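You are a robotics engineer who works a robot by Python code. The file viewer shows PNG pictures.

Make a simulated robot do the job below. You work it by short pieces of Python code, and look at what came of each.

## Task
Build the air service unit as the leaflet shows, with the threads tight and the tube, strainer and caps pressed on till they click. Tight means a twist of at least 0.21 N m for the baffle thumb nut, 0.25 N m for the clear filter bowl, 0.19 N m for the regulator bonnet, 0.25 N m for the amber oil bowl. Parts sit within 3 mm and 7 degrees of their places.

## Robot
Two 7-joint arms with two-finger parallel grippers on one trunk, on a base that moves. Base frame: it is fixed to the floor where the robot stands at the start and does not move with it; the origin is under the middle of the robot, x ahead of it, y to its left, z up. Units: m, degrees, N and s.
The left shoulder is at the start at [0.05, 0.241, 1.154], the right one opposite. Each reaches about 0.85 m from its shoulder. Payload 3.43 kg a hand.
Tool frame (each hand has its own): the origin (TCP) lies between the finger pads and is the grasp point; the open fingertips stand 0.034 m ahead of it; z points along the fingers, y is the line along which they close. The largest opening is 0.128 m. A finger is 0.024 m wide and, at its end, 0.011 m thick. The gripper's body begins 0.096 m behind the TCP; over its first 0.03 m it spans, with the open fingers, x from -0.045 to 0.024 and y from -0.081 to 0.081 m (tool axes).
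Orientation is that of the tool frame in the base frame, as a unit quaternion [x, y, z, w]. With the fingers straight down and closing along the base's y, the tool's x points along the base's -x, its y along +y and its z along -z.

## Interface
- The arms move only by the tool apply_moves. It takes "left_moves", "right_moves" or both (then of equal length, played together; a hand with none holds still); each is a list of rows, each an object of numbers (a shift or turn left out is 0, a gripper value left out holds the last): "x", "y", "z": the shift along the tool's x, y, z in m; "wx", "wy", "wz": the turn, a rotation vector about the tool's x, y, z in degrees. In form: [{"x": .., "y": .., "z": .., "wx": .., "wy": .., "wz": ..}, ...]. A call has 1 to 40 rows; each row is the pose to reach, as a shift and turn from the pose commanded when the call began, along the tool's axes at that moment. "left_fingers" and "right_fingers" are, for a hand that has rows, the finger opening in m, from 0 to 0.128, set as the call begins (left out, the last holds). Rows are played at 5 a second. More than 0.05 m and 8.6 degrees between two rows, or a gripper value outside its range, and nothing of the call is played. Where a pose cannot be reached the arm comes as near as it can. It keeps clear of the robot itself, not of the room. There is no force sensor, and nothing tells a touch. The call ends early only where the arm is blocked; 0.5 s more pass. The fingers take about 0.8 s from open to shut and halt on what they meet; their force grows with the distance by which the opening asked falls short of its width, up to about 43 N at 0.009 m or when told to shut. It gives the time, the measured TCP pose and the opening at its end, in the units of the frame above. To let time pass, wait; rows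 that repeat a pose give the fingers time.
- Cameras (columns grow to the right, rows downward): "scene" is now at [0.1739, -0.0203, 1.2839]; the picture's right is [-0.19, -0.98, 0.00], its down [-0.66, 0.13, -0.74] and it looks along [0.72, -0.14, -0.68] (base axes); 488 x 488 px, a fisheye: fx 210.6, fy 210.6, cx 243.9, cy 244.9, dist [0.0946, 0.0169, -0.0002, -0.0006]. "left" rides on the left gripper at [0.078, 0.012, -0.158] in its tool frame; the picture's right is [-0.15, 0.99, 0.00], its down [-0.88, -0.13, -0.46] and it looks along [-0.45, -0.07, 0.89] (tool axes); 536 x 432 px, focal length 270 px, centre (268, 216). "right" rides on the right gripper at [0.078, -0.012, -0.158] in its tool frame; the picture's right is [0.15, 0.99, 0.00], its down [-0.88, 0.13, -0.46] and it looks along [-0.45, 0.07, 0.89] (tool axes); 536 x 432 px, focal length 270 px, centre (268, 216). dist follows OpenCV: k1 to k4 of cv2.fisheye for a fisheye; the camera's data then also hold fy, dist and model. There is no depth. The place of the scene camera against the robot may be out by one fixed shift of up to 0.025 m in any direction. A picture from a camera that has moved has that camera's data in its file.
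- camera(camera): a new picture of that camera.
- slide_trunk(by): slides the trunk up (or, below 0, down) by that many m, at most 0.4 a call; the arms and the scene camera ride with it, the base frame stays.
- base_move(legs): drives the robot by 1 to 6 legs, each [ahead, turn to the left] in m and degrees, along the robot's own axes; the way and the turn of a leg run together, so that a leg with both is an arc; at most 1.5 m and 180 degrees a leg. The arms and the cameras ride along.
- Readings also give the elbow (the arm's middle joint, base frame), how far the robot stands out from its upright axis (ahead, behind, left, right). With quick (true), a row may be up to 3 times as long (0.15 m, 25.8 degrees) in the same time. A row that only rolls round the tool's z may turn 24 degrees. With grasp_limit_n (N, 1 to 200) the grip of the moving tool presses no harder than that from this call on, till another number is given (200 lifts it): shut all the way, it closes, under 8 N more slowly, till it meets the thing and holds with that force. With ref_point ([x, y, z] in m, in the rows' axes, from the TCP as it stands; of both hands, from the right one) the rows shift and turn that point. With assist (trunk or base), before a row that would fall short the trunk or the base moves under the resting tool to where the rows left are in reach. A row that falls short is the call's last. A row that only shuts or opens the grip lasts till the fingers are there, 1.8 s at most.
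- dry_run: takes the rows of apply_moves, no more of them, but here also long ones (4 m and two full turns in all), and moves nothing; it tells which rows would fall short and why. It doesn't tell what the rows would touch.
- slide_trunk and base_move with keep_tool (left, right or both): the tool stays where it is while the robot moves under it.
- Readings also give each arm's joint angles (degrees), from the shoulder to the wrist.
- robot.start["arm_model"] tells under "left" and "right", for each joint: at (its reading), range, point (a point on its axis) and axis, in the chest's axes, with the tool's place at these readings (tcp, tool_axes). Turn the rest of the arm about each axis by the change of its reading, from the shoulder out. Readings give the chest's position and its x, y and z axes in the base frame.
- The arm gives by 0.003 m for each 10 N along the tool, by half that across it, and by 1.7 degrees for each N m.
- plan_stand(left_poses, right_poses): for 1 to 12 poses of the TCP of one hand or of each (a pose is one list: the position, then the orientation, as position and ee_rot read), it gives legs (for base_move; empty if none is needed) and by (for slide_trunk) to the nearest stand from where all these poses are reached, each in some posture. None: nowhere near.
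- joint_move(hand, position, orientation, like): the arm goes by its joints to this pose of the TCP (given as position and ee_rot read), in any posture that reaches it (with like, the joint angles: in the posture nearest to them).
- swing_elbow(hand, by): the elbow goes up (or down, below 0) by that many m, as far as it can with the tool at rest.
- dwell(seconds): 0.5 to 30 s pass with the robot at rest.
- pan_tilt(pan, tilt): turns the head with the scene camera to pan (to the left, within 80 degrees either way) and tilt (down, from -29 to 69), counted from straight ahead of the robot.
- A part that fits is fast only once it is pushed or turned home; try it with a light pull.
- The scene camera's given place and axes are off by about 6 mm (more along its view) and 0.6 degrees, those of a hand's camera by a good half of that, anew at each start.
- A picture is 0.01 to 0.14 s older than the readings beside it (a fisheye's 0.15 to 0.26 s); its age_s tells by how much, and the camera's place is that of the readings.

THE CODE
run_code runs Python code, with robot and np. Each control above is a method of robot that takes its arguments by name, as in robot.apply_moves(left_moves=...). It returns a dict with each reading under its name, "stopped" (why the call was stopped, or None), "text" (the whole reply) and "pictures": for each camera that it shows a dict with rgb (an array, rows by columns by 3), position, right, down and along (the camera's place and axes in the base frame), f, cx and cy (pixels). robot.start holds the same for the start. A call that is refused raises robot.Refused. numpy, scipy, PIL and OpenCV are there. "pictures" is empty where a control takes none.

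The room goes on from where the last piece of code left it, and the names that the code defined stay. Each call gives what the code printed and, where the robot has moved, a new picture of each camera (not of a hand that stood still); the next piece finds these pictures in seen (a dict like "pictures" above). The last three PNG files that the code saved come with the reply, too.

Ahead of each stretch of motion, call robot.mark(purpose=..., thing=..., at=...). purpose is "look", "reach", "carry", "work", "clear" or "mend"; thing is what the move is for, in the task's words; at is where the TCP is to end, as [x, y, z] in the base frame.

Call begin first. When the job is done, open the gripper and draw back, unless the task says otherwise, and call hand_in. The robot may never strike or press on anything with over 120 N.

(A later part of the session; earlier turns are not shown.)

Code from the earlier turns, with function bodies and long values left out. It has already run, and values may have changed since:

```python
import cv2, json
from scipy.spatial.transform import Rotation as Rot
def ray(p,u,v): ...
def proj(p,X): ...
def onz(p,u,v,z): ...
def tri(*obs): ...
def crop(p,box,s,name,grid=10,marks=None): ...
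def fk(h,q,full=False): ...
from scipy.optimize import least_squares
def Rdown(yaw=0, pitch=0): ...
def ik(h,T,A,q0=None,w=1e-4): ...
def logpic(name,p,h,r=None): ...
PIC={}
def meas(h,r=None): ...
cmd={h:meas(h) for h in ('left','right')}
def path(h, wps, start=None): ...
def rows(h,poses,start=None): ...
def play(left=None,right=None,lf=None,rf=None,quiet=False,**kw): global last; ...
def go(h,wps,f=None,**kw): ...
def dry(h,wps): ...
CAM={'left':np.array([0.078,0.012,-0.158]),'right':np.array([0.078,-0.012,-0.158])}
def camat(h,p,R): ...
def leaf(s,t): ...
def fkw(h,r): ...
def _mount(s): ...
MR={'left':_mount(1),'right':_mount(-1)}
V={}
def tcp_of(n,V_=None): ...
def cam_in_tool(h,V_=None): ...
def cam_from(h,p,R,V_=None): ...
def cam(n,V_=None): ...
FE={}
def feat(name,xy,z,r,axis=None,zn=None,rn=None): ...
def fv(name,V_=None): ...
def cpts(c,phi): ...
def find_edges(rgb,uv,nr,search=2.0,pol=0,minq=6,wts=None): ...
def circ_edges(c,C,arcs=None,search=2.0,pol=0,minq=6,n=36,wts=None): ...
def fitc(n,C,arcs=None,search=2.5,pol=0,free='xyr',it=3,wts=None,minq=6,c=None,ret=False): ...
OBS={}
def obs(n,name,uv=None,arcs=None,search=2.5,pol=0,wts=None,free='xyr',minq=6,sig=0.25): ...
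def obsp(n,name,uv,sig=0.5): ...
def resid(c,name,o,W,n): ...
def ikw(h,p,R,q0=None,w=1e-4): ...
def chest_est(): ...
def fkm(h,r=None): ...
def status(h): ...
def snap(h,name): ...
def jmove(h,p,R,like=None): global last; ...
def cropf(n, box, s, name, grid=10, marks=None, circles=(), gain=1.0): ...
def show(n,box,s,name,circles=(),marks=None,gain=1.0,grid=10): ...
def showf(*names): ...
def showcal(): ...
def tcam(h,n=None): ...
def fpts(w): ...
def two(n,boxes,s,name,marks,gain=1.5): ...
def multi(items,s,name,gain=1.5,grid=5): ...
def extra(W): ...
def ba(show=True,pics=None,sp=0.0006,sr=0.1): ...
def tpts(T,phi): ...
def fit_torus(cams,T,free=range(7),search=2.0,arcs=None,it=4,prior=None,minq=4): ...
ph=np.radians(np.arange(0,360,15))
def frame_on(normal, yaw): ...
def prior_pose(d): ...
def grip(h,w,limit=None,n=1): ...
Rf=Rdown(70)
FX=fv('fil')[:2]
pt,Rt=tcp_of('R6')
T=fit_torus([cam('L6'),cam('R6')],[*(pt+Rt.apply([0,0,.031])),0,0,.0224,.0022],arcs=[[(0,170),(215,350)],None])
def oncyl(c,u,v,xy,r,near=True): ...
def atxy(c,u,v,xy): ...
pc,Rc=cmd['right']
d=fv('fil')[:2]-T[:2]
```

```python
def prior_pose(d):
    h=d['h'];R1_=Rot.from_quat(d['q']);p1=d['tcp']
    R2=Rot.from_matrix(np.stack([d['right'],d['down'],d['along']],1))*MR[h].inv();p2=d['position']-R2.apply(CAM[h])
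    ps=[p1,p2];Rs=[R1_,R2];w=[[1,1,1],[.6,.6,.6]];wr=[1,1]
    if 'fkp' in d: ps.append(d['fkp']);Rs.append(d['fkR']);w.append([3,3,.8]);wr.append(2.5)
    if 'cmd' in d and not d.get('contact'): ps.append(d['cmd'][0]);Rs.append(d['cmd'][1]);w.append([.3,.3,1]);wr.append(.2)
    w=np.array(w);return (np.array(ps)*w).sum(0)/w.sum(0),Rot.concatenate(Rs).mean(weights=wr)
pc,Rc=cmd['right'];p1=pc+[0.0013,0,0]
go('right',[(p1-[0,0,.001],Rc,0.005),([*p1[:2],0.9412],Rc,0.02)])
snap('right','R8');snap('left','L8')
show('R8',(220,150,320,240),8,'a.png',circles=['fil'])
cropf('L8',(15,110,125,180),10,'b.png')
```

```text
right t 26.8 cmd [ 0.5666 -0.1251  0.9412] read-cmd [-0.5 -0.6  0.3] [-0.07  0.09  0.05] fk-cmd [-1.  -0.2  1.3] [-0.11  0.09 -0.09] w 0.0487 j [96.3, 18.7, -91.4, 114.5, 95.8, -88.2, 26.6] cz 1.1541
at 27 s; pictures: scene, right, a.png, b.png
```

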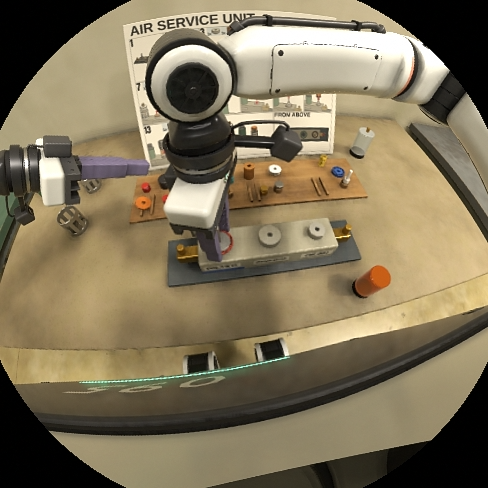

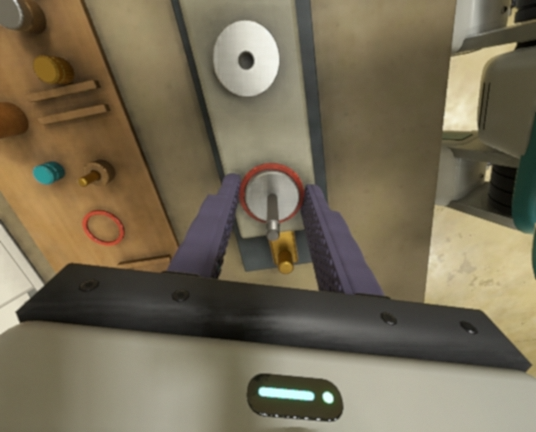

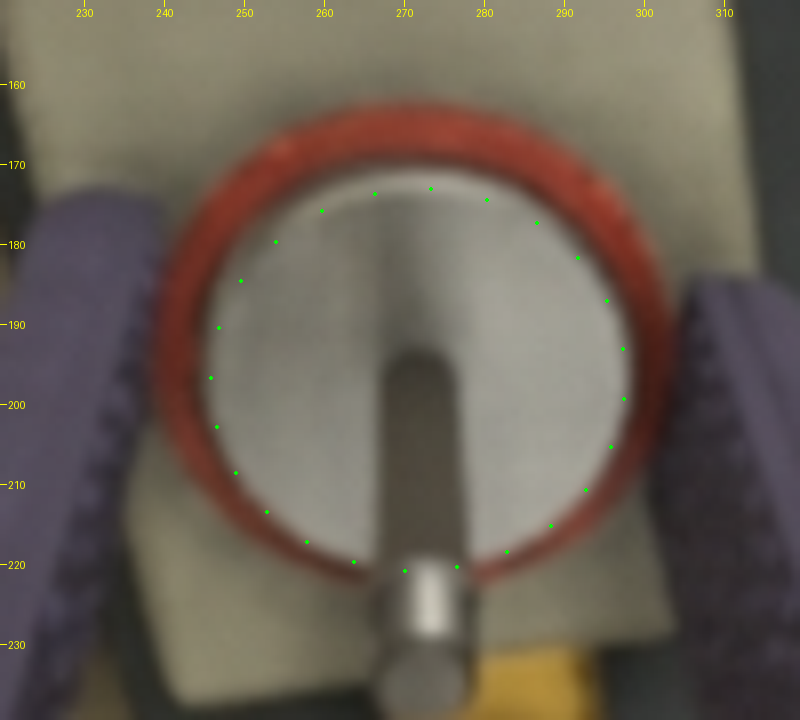

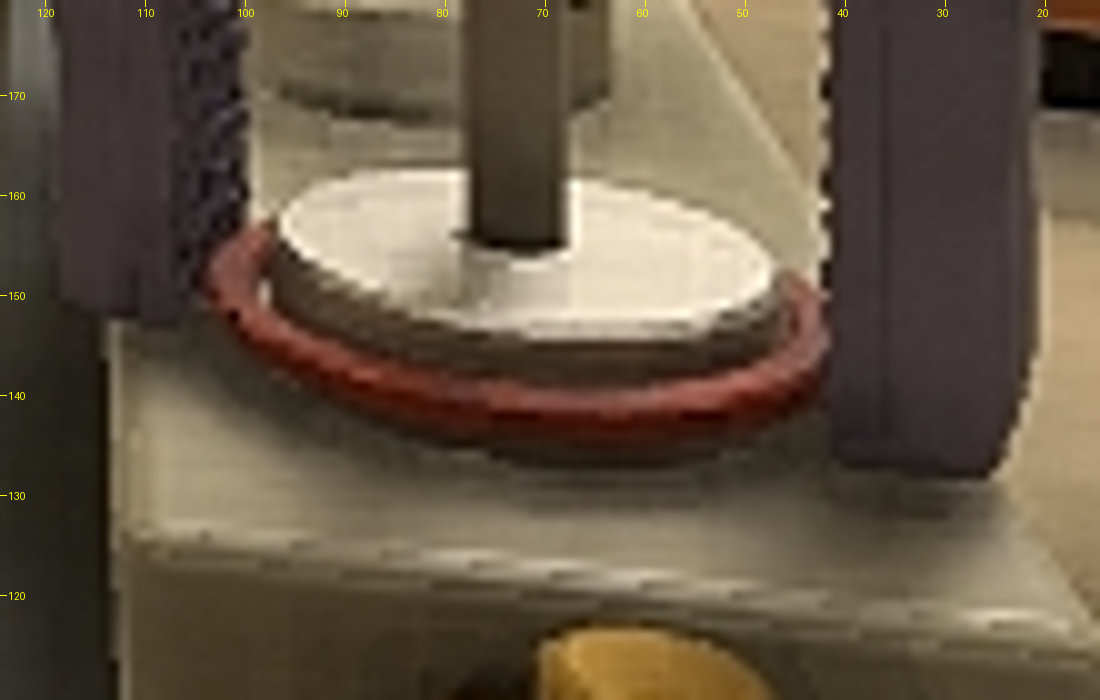

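```python
pc,Rc=cmd['right']
go('right',[(pc-[0,0,.0016],Rc,0.01)],quiet=True)
robot.mark(purpose='clear',thing='large O-ring',at=[*FX.round(3),1.02])
grip('right',0.056)
B=fv('blue');Rb=Rdown(20)
robot.mark(purpose='reach',thing='blue swirl plate',at=[*B[:2].round(3),0.894])
go('right',[([*pc[:2],0.96],Rc,0.08),([*pc[:2],1.025],Rc,0.2),([0.745,-0.445,1.0],Rb),([*B[:2],0.96],Rb,0.15),([*B[:2],0.922],Rb,0.1)])
snap('right','R9');snap('left','L9')
show('R9',(200,110,340,240),8,'a.png',circles=['blue'])
cropf('L9',(15,110,125,180),10,'b.png')
```

```text
right t 28.0 cmd [ 0.5666 -0.1251  0.9396] read-cmd [0.2 0.6 0.7] [-0.07  0.09 -0.11] fk-cmd [-1.2 -0.1  1.3] [-0.09  0.04 -0.09] w 0.0557 j [96.1, 18.7, -91.5, 114.6, 95.5, -88.1, 26.7] cz 1.1541
right t 31.8 cmd [ 0.7593 -0.4649  0.922 ] read-cmd [-1.6  0.7 -1.5] [ 0.15 -0.21  0.15] fk-cmd [-0.9  1.   0. ] [ 0.11 -0.11  0.03] w 0.0557 j [92.8, 54.0, -93.1, 80.7, 91.8, -89.3, 7.5] cz 1.1518
at 32 s; pictures: scene, right, a.png, b.png
```

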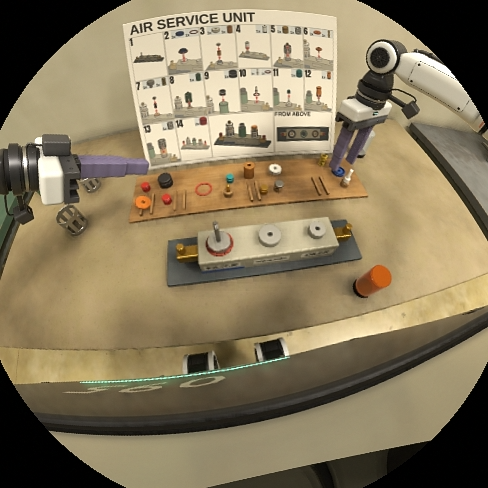

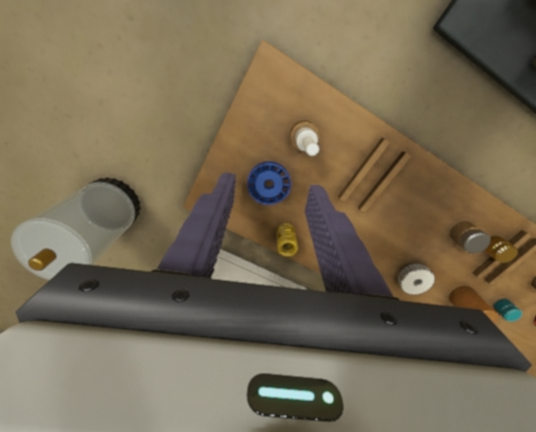

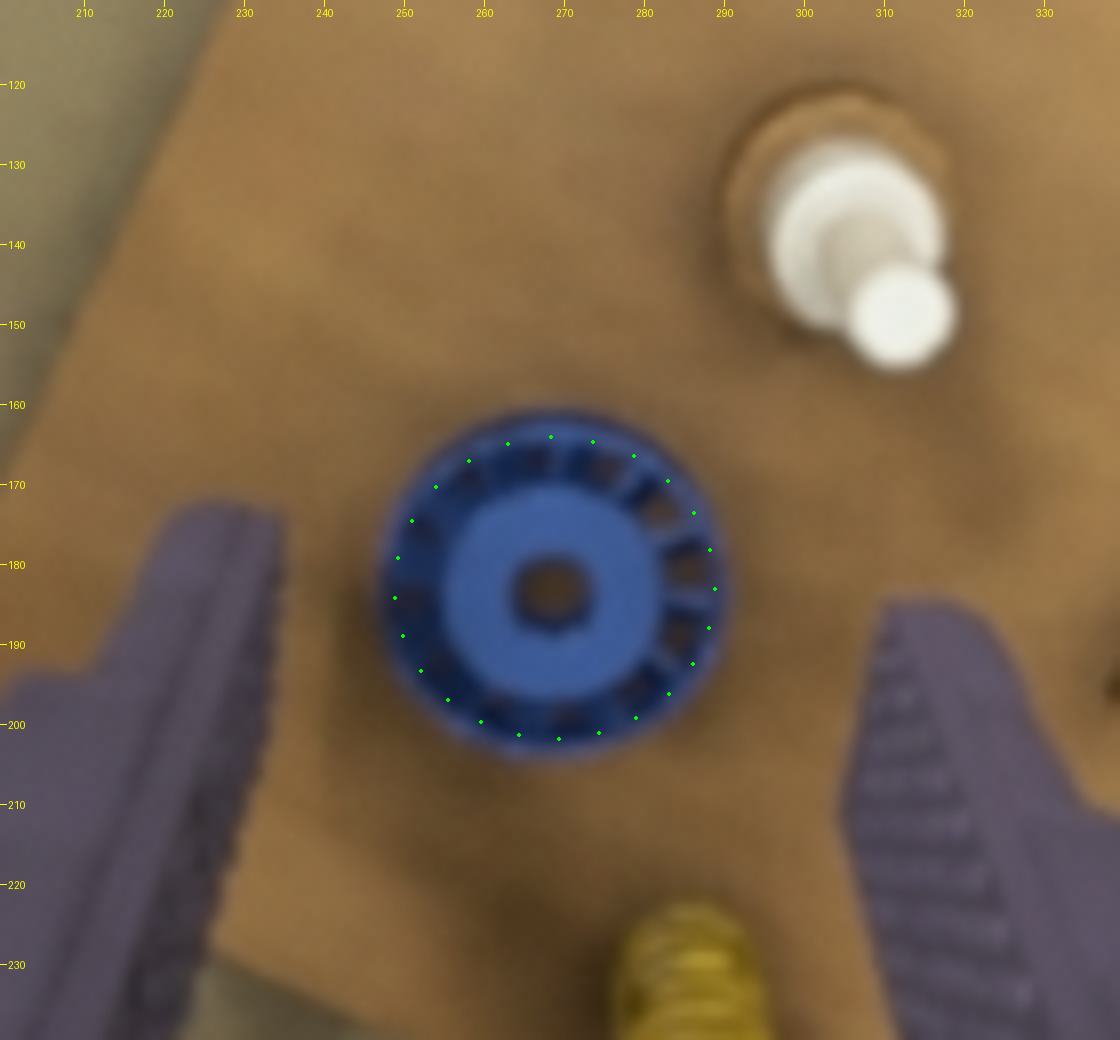

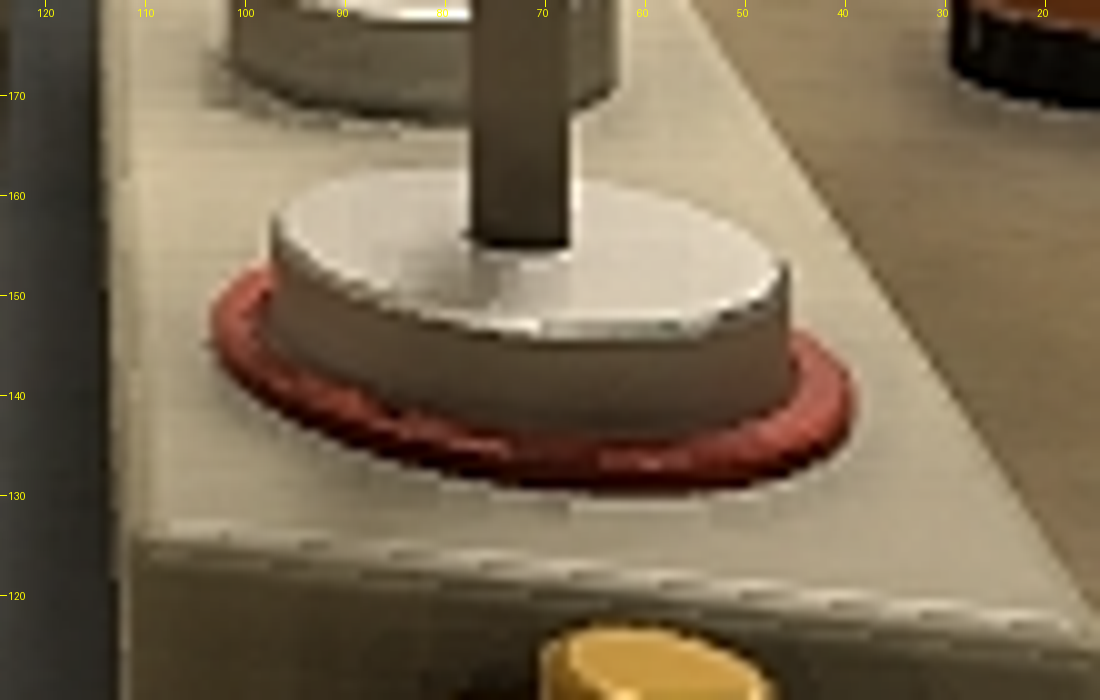

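```python
V['blue.r']=0.0116
obs('R9','blue',pol=-1,search=1.5);obs('R4','blue',pol=-1,search=1.5)
obsp('R9','tube',(312,148.8),.3)
multi([('R9',proj(cam('R9'),fv(k)[:3]),24) for k in ('nut','seat','drain','spring2','strain')],8,'a.png',1.2)
ba(False);showf('blue','tube','fil')
print('hole',fitc('R9',[*fv('blue')[:3],.0046],pol=1,search=1.5)*1000)
pt,Rt=tcp_of('R9');pc,Rc=cmd['right'];print((pt-pc)*1000,(fv('blue')[:3]-pt)*1000)
```

```text
R9 blue [ 759.7 -465.   865.2   11.9] d [ 0.4 -0.1  0.   0.3] n 34 rms 0.26
R4 blue [ 759.2 -464.6  865.2   11.8] d [-0.1  0.3  0.   0.2] n 36 rms 0.19
blue [ 759.3 -464.8  865.3   11.8] sd [0.4, 0.4, 0.9, 0.1]
tube [ 710.9 -460.3  910.9    3.5] sd [0.4, 0.4, 0.8, 0.0]
fil [ 565.1 -125.9  918.3   19.2] sd [0.4, 0.3, 0.6, 0.1]
hole [ 759.39700774 -464.95139932  865.31618683    4.53036992]
[-1.03693288  1.13945923 -0.89497664] [  1.08434834  -1.11630313 -55.78883652]
at 32 s; pictures: a.png
```

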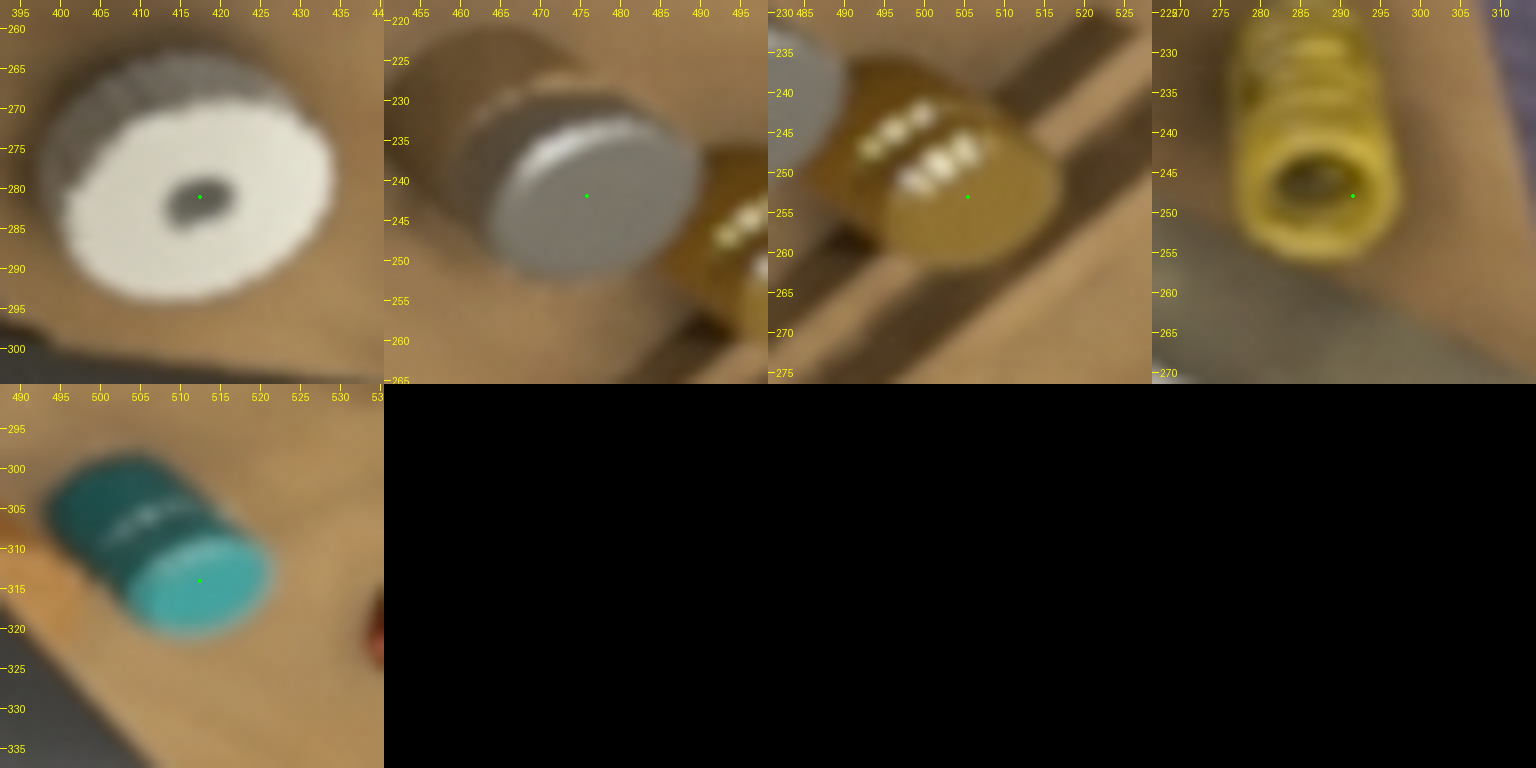

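```python
multi([(n,proj(cam(n),fv('spring2')[:3]-[0,0,.01]),20) for n in ('L3','L4','L6','L7','L8','L9','R4','R5')],9,'a.png',1.2)
print(onz(cam('R9'),287.2,248.2,0.889),onz(cam('R5'),153,186,0.889),onz(cam('R9'),286.5,231.5,0.858))
print([onz(cam('R9'),u,v,0.858).round(3) for u,v in ((186,205),(262,41),(300,272))])
```

```text
[ 0.79529651 -0.42746921  0.889     ] [ 0.79440691 -0.42748852  0.889     ] [ 0.79624219 -0.4254303   0.858     ]
[array([ 0.816, -0.52 ,  0.858]), array([ 0.671, -0.518,  0.858]), array([ 0.832, -0.388,  0.858])]
at 32 s; pictures: a.png
```

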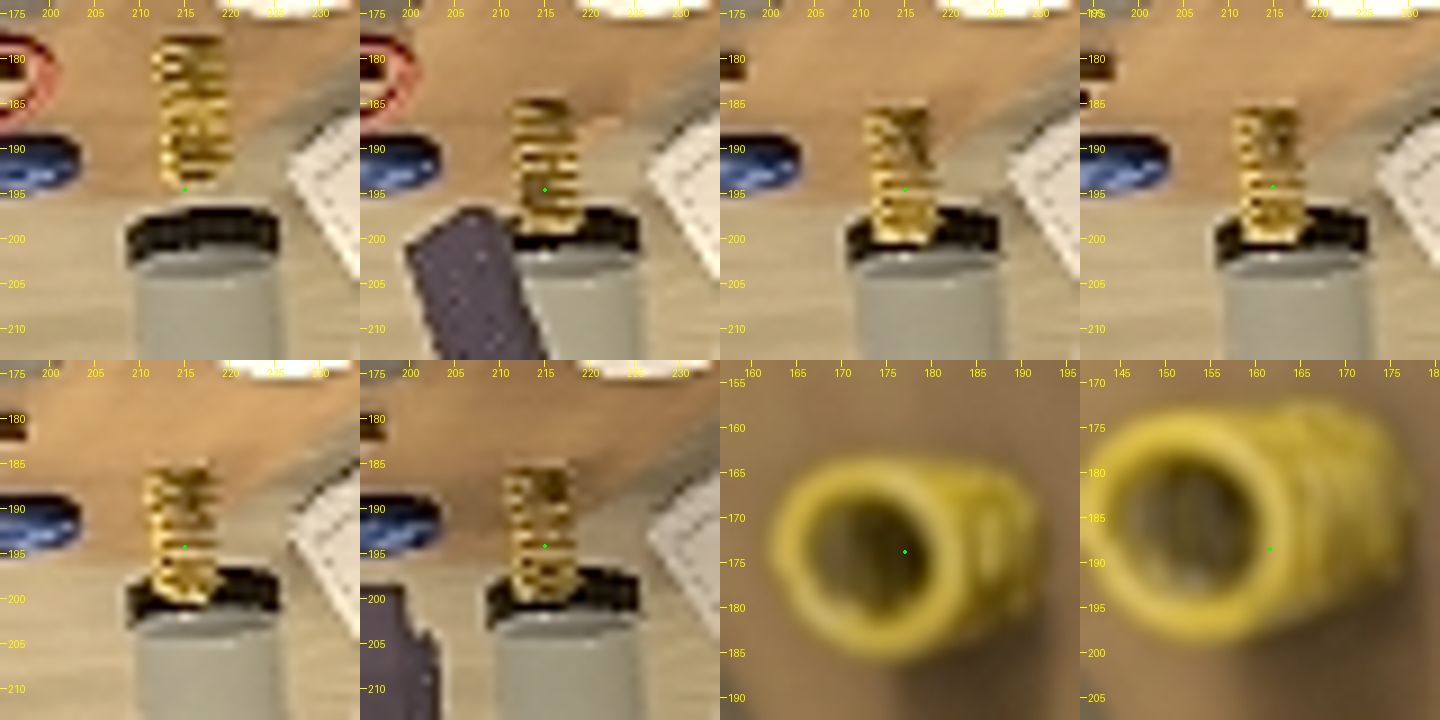

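```python
del OBS[('R4','spring2')];del OBS[('L3','spring2')]
V['spring2.x'],V['spring2.y']=0.7948,-0.4275
pc,Rc=cmd['right'];p1=pc+[0.001,-0.001,0]
go('right',[([*p1[:2],0.91],Rc,0.06),([*p1[:2],0.8945],Rc,0.04)],f=0.048)
grip('right',0.0,15)
snap('right','R10')
Rf=Rdown(70);FX=fv('fil')[:2]
robot.mark(purpose='carry',thing='blue swirl plate',at=[*FX.round(3),0.955])
go('right',[([*p1[:2],0.92],Rc,0.08),([*p1[:2],0.97],Rc,0.2),([0.70,-0.37,1.03],Rdown(35)),([*FX,1.03],Rf,0.2),([FX[0]+.0005,FX[1]+.0005,1.014],Rf,0.05)])
snap('right','R11');snap('left','L11')
show('R11',(225,150,315,235),10,'a.png',circles=['stud'])
cropf('L11',(30,185,120,250),12,'b.png',circles=['stud'])
```

```text
right t 33.5 cmd [ 0.7603 -0.4659  0.8945] read-cmd [ 0.8 -1.8 -0.6] [ 0.13 -0.09  0.15] fk-cmd [ 0.1 -1.5 -0.5] [ 0.14 -0.01  0.03] w 0.0526 j [90.1, 53.7, -94.6, 79.5, 91.0, -85.5, 6.6] cz 1.1542
right t 35.0 cmd [ 0.7603 -0.4659  0.8945] read-cmd [ 1.5 -1.2 -0.8] [ 0.13 -0.09  0.15] fk-cmd [ 0.  -1.2 -0.8] [0.19 0.01 0.14] w 0.0351 j [90.0, 53.7, -94.5, 79.5, 91.0, -85.5, 6.5] cz 1.1542
right t 38.6 cmd [ 0.5656 -0.1254  1.014 ] read-cmd [ 1.2 -0.1 -0.6] [-0.09 -0.07 -0.36] fk-cmd [0.1 0.5 0.4] [-0.08 -0.18 -0.24] w 0.0351 j [103.8, 18.5, -85.0, 111.8, 105.5, -93.8, 25.5] cz 1.1524
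at 39 s; pictures: scene, right, a.png, b.png
```

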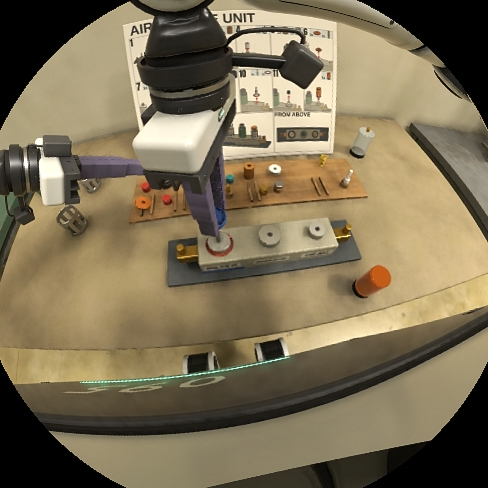

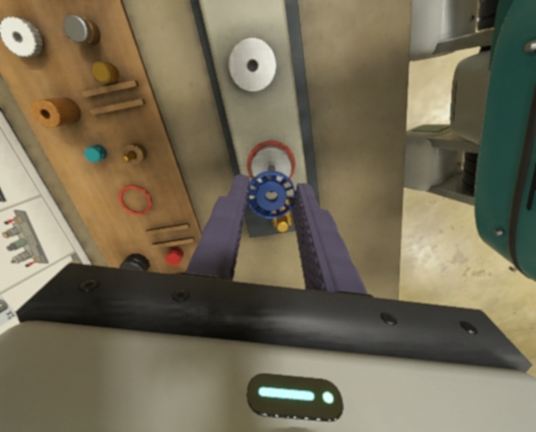

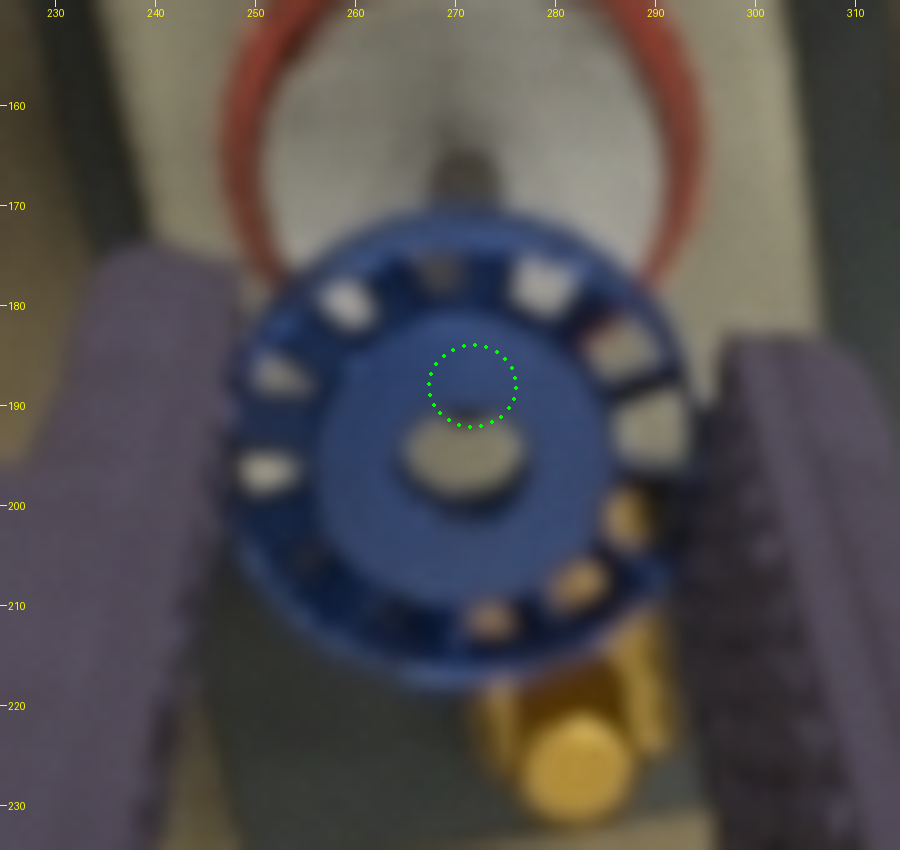

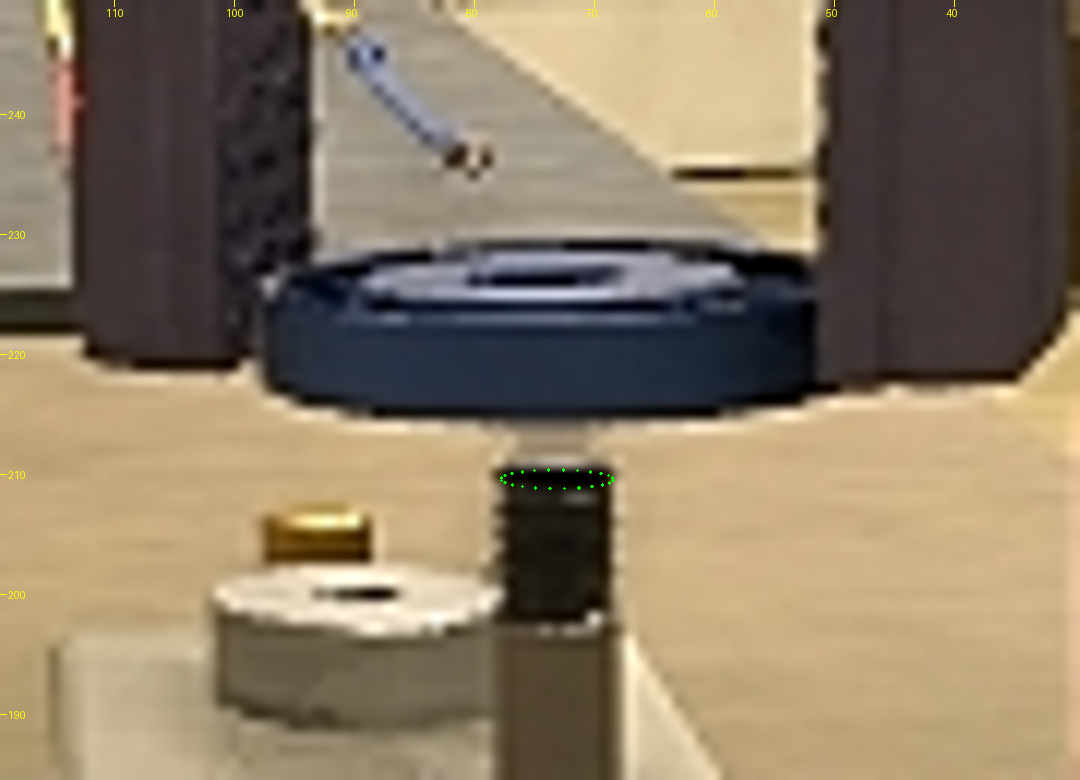

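```python
def register(n,circs=(),pts_=(),sp=0.0006,sr=0.08,verbose=True):
    # fit this picture's pose to known, fixed features
    D=[]
    for it in range(2):
        D=[]
        for cf in circs:
            name,kw=(cf,{}) if isinstance(cf,str) else cf
            kw=dict(dict(pol=-1,search=2.5 if it==0 else 1.2),**kw)
            phi,e,nr=circ_edges(cam(n),fv(name),**kw)
            if len(phi)>2: D.append((name,('c',phi,e,nr,0.2*np.sqrt(len(phi)/4))))
        for name,uv in pts_: D.append((name,('p',np.array(uv,float),0.3)))
        ks=[n+t+k for t in('_t','_r') for k in 'xyz'];sg=np.array([sp]*3+[np.radians(sr)]*3)
        def f(x):
            W=dict(V);W.update(zip(ks,x*sg));c=cam(n,W)
            return np.concatenate([resid(c,name,o,W,n) for name,o in D]+[x])
        s=least_squares(f,np.zeros(6),loss='soft_l1');V.update(zip(ks,s.x*sg))
    if verbose: print(n,'reg',(s.x*sg*1000)[:3].round(2),np.degrees(s.x*sg)[3:].round(2),[(name,len(o[1]),round(float(np.sqrt((resid(cam(n),name,o,V,n)**2).mean())*o[-1]),2)) for name,o in D])
def track(n,ref,boxes):
    # pixel shift of static patches from picture ref to n
    out=[]
    for b in boxes:
        g=lambda m:cv2.GaussianBlur(cv2.cvtColor(PIC[m]['rgb'],cv2.COLOR_RGB2GRAY).astype(np.float32),(0,0),0.8)
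        A=g(ref)[b[1]:b[3],b[0]:b[2]];M=np.array([[1,0,b[0]],[0,1,b[1]]],np.float32)
        cc,M=cv2.findTransformECC(A,g(n),M,cv2.MOTION_TRANSLATION,(3,50,1e-5),None,1)
        out.append((M[0,2]-b[0],M[1,2]-b[1],cc))
    return np.array(out)
LB=[(30,45,85,112),(255,48,350,100),(0,165,32,222)]
def regL(n,ref='L6',boxes=None):
    # a resting camera: copy the reference pose and take out the small image shift
    s=track(n,ref,boxes or LB);du,dv=np.median(s[:,0]),np.median(s[:,1]);p,R=tcp_of(ref);c=cam(ref)
    D=Rot.from_rotvec((-du*c['down']+dv*c['right'])/c['f']/1.25)
    PIC[n]['p0']=c['position']+D.apply(p-c['position']);PIC[n]['R0']=D*R;PIC[n].pop('same',None)
    print(n,'shift',s.round(2).tolist())
ba(False)
regL('L11');register('R11',['reg'],[('nipL',(282.2,226.6))])
pt,Rt=tcp_of('R11');print('tcp',pt*1000)
print('hub',fitc('R11',[pt[0],pt[1],pt[2]-0.0283,.0118],pol=-1,search=2)*1000)
print(tri((cam('R11'),270.8,195.3),(cam('L11'),73.9,226.4)),fv('stud'))
print('bottom',oncyl(cam('L11'),70,214.5,fv('fil')[:2],.018),'top',oncyl(cam('L11'),70,223.2,fv('fil')[:2],.018))
print('stud sides',[atxy(cam('L11'),u,v,fv('fil')[:2]) for u,v in((78,205),(68.5,205),(78.1,192),(67.8,192))])
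```

```text
L11 shift [[0.07, 0.0, 0.99], [0.12, -0.01, 1.0], [0.01, -0.04, 1.0]]
R11 reg [-0.3   0.05  0.49] [ 0.01  0.01 -0.04] [('reg', 36, 0.15), ('nipL', 2, 0.31)]
tcp [ 565.80667894 -124.92151962 1014.4415244 ]
hub [ 565.78915596 -124.88464528  986.1415244    11.65315488]
(array([ 0.5655, -0.1259,  0.9866]), [0.0001, 0.0001]) [ 0.56514527 -0.12590549  0.9714028   0.0035    ]
bottom [ 0.56531575 -0.10790629  0.97898055] top [ 0.56525844 -0.10790584  0.98654975]
stud sides [array([ 0.56867122, -0.12636555,  0.96654243]), array([ 0.5616238 , -0.12536064,  0.96664068]), array([ 0.56888624, -0.12639086,  0.95405162]), array([ 0.56119433, -0.12528832,  0.95438641])]
at 39 s; pictures: none, as the robot has not moved
```

```python
C1=fitc('R11',[.5655,-.1255,.9865,.0118],pol=-1,search=2);print(C1*1000,proj(cam('R11'),C1[:3]))
C2=fitc('R11',[.5655,-.1255,.9865,.0118],wts=(0,0,-1),search=2,minq=3);print(C2*1000,proj(cam('R11'),C2[:3]))
C3=fitc('R11',[.5655,-.1255,.9865,.0045],wts=(0,0,1),search=1.5,minq=2);print(C3*1000,proj(cam('R11'),C3[:3]))
show('R11',(240,165,300,225),15,'a.png',circles=[C2,[*C2[:3],.0045],[*C2[:2],.979,.0045],[*C2[:3],.018]],gain=1.6,grid=5)
```

```text
[ 565.76028221 -125.03454139  986.5          11.63117493] [270.9242503  196.39353273]
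[ 566.09106356 -125.39124169  986.5          11.56783442] [270.39975841 196.05115686]
[ 565.53780649 -126.07262032  986.5           5.47565468] [270.9326565  195.09560801]
at 39 s; pictures: a.png
```

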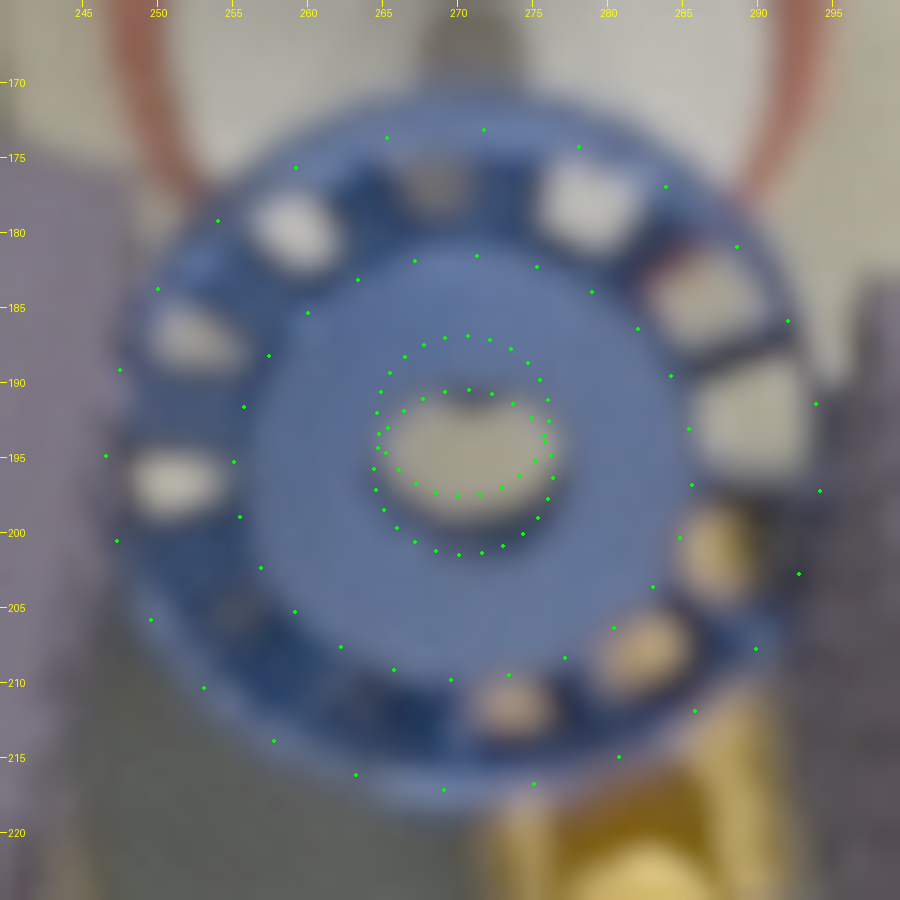

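```python
def intool(n,X): pt,Rt=tcp_of(n);return Rt.inv().apply(np.array(X)-pt)
def inworld(n,x): pt,Rt=tcp_of(n);return pt+Rt.apply(x)
def autopt(n,ref,name,r=9):
    # follow a static feature from picture ref into picture n
    a=proj(cam(ref),fv(name)[:3]);b=proj(cam(n),fv(name)[:3])
    g=lambda m:cv2.GaussianBlur(cv2.cvtColor(PIC[m]['rgb'],cv2.COLOR_RGB2GRAY).astype(np.float32),(0,0),0.6)
    A=cv2.getRectSubPix(g(ref),(2*r+1,2*r+1),(float(a[0]),float(a[1])));M=np.array([[1,0,b[0]-r],[0,1,b[1]-r]],np.float32)
    cc,M=cv2.findTransformECC(A,g(n),M,cv2.MOTION_TRANSLATION,(3,50,1e-5),None,1)
    return (name,(M[0,2]+r,M[1,2]+r))
held=intool('R11',[.5657,-.1255,.9865]);print(held*1000)
pc,Rc=cmd['right']
go('right',[(pc+[-.0005,-.0004,-.0058],Rc,0.015)])
snap('right','R12');snap('left','L12');regL('L12');register('R12',['reg'],[autopt('R12','R11','nipL')])
print('off',((inworld('R12',held)-fv('stud')[:3])*1000).round(2))
cropf('L12',(30,185,120,250),12,'b.png',circles=['stud'])
```

```text
[ 5.67374484e-01 -2.13234604e-02  2.79419476e+01]
right t 39.4 cmd [ 0.5651 -0.1258  1.0082] read-cmd [1.8 1.6 2. ] [-0.09 -0.07 -0.27] fk-cmd [0.5 0.5 1.2] [ 0.03 -0.24 -0.29] w 0.0351 j [103.3, 18.7, -85.4, 112.3, 104.8, -93.3, 25.7] cz 1.1524
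L12 shift [[0.02, 0.16, 0.98], [0.11, 0.14, 1.0], [-0.24, -0.04, 0.99]]
R12 reg [-0.08 -0.55 -0.19] [-0.01  0.   -0.02] [('reg', 36, 0.14), ('nipL', 2, 0.07)]
off [ 0.64 -0.36  9.76]
at 39 s; pictures: scene, right, b.png
```

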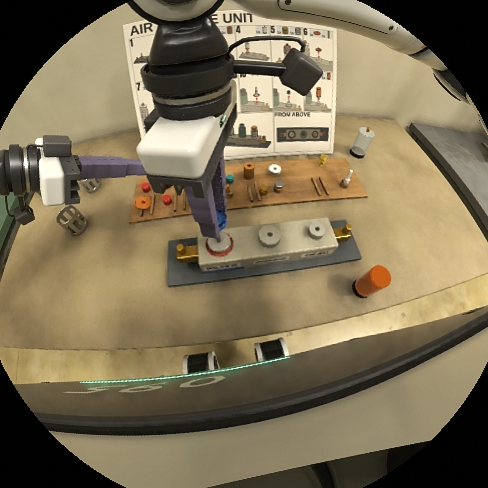

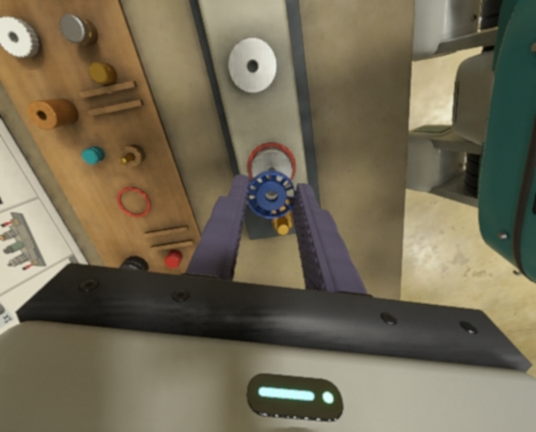

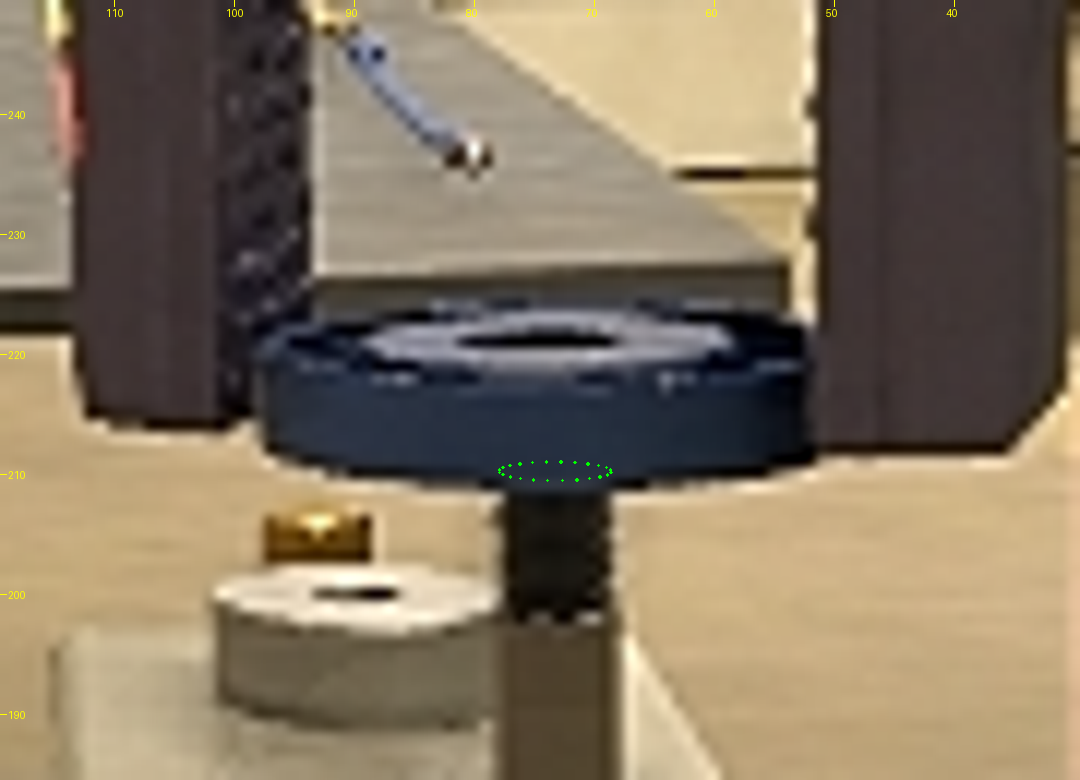

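```python
pc,Rc=cmd['right'];p1=pc+[-.0008,0,-.0005]
go('right',[(p1,Rc,0.004),(p1-[0,0,.011],Rc,0.015)])
snap('right','R13');snap('left','L13');regL('L13');register('R13',['reg'],[autopt('R13','R11','nipL')])
print('off',((inworld('R13',held)-fv('stud')[:3])*1000).round(2))
cropf('L13',(30,175,120,240),12,'b.png',circles=['stud'])
```

```text
right t 41.0 cmd [ 0.5643 -0.1258  0.9967] read-cmd [ 1.4 -0.1 -0.4] [-0.09 -0.07 -0.36] fk-cmd [ 0.7  0.2 -0.4] [-0.03 -0.15 -0.31] w 0.0351 j [102.0, 18.8, -86.5, 113.1, 103.2, -92.3, 26.1] cz 1.1524
L13 shift [[-0.07, 0.04, 0.95], [0.09, 0.09, 1.0], [-0.85, -0.15, 0.92]]
R13 reg [ 0.03 -0.14 -0.47] [-0.01 -0.   -0.  ] [('reg', 36, 0.14), ('nipL', 2, 0.11)]
off [-0.05 -0.45 -3.34]
at 41 s; pictures: scene, right, b.png
```

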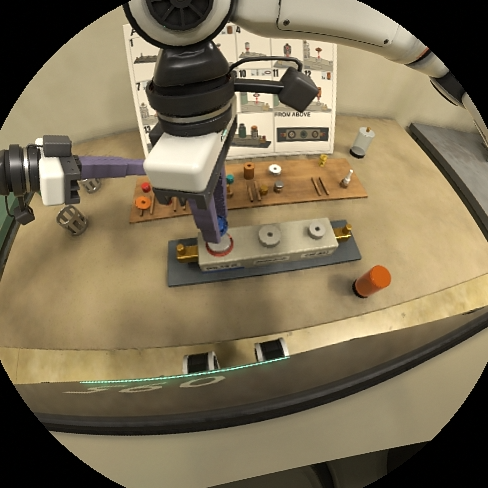

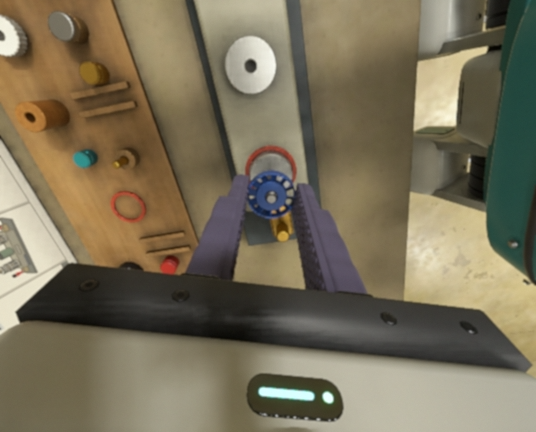

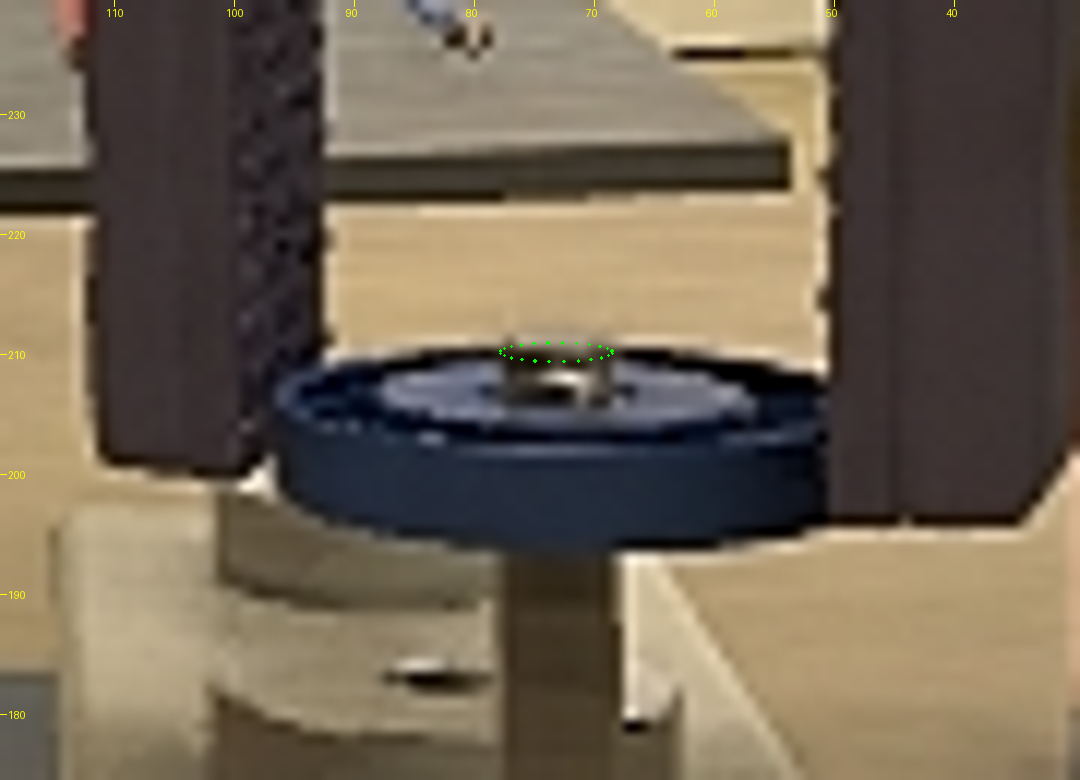

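```python
pc,Rc=cmd['right']
go('right',[([pc[0]+.0005,pc[1]+.0003,0.96],Rc,0.04),([pc[0]+.0005,pc[1]+.0003,0.9545],Rc,0.015)])
snap('left','L14')
robot.mark(purpose='clear',thing='blue swirl plate',at=[*FX.round(3),1.02])
grip('right',0.044,200)
E=fv('elem');pc,Rc=cmd['right']
robot.mark(purpose='reach',thing='filter element',at=[*E[:2].round(3),0.906])
go('right',[([*pc[:2],0.97],Rc,0.08),([*pc[:2],1.025],Rc,0.2),([E[0]-.02,E[1]+.01,0.99],Rc),([*E[:2],0.97],Rc,0.15),([*E[:2],0.94],Rc,0.08)])
snap('right','R15');snap('left','L15');regL('L15')
show('R15',(215,130,325,240),8,'a.png',circles=['elem'])
cropf('L14',(15,120,125,190),8,'b.png')
cropf('L15',(15,120,125,190),8,'c.png')
```

```text
right t 42.8 cmd [ 0.5648 -0.1255  0.9545] read-cmd [0.9 0.5 1.9] [-0.09 -0.07 -0.36] fk-cmd [ 0.7 -0.2  0.4] [-0.04 -0.15 -0.31] w 0.0351 j [98.7, 18.9, -91.0, 114.6, 98.1, -88.3, 26.7] cz 1.152
right t 43.6 cmd [ 0.5648 -0.1255  0.9545] read-cmd [ 1.  -1.  -0.5] [-0.12 -0.23  0.21] fk-cmd [ 1.1 -0.1 -0.7] [-0.01 -0.21  0.18] w 0.0443 j [98.6, 18.9, -91.1, 114.6, 97.9, -88.2, 26.2] cz 1.1519
right t 46.3 cmd [ 0.7744 -0.219   0.94  ] read-cmd [-1.8 -1.8 -0.4] [-0.12 -0.23  0.21] fk-cmd [-1.6 -1.9  0.6] [-0.05 -0.18  0.32] w 0.0443 j [94.2, 23.1, -92.2, 75.1, 93.7, -90.4, -17.5] cz 1.152
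L15 shift [[-0.04, 0.06, 0.98], [-0.05, 0.09, 0.98], [-0.11, -0.02, 1.0]]
at 46 s; pictures: scene, right, a.png, b.png, c.png
```

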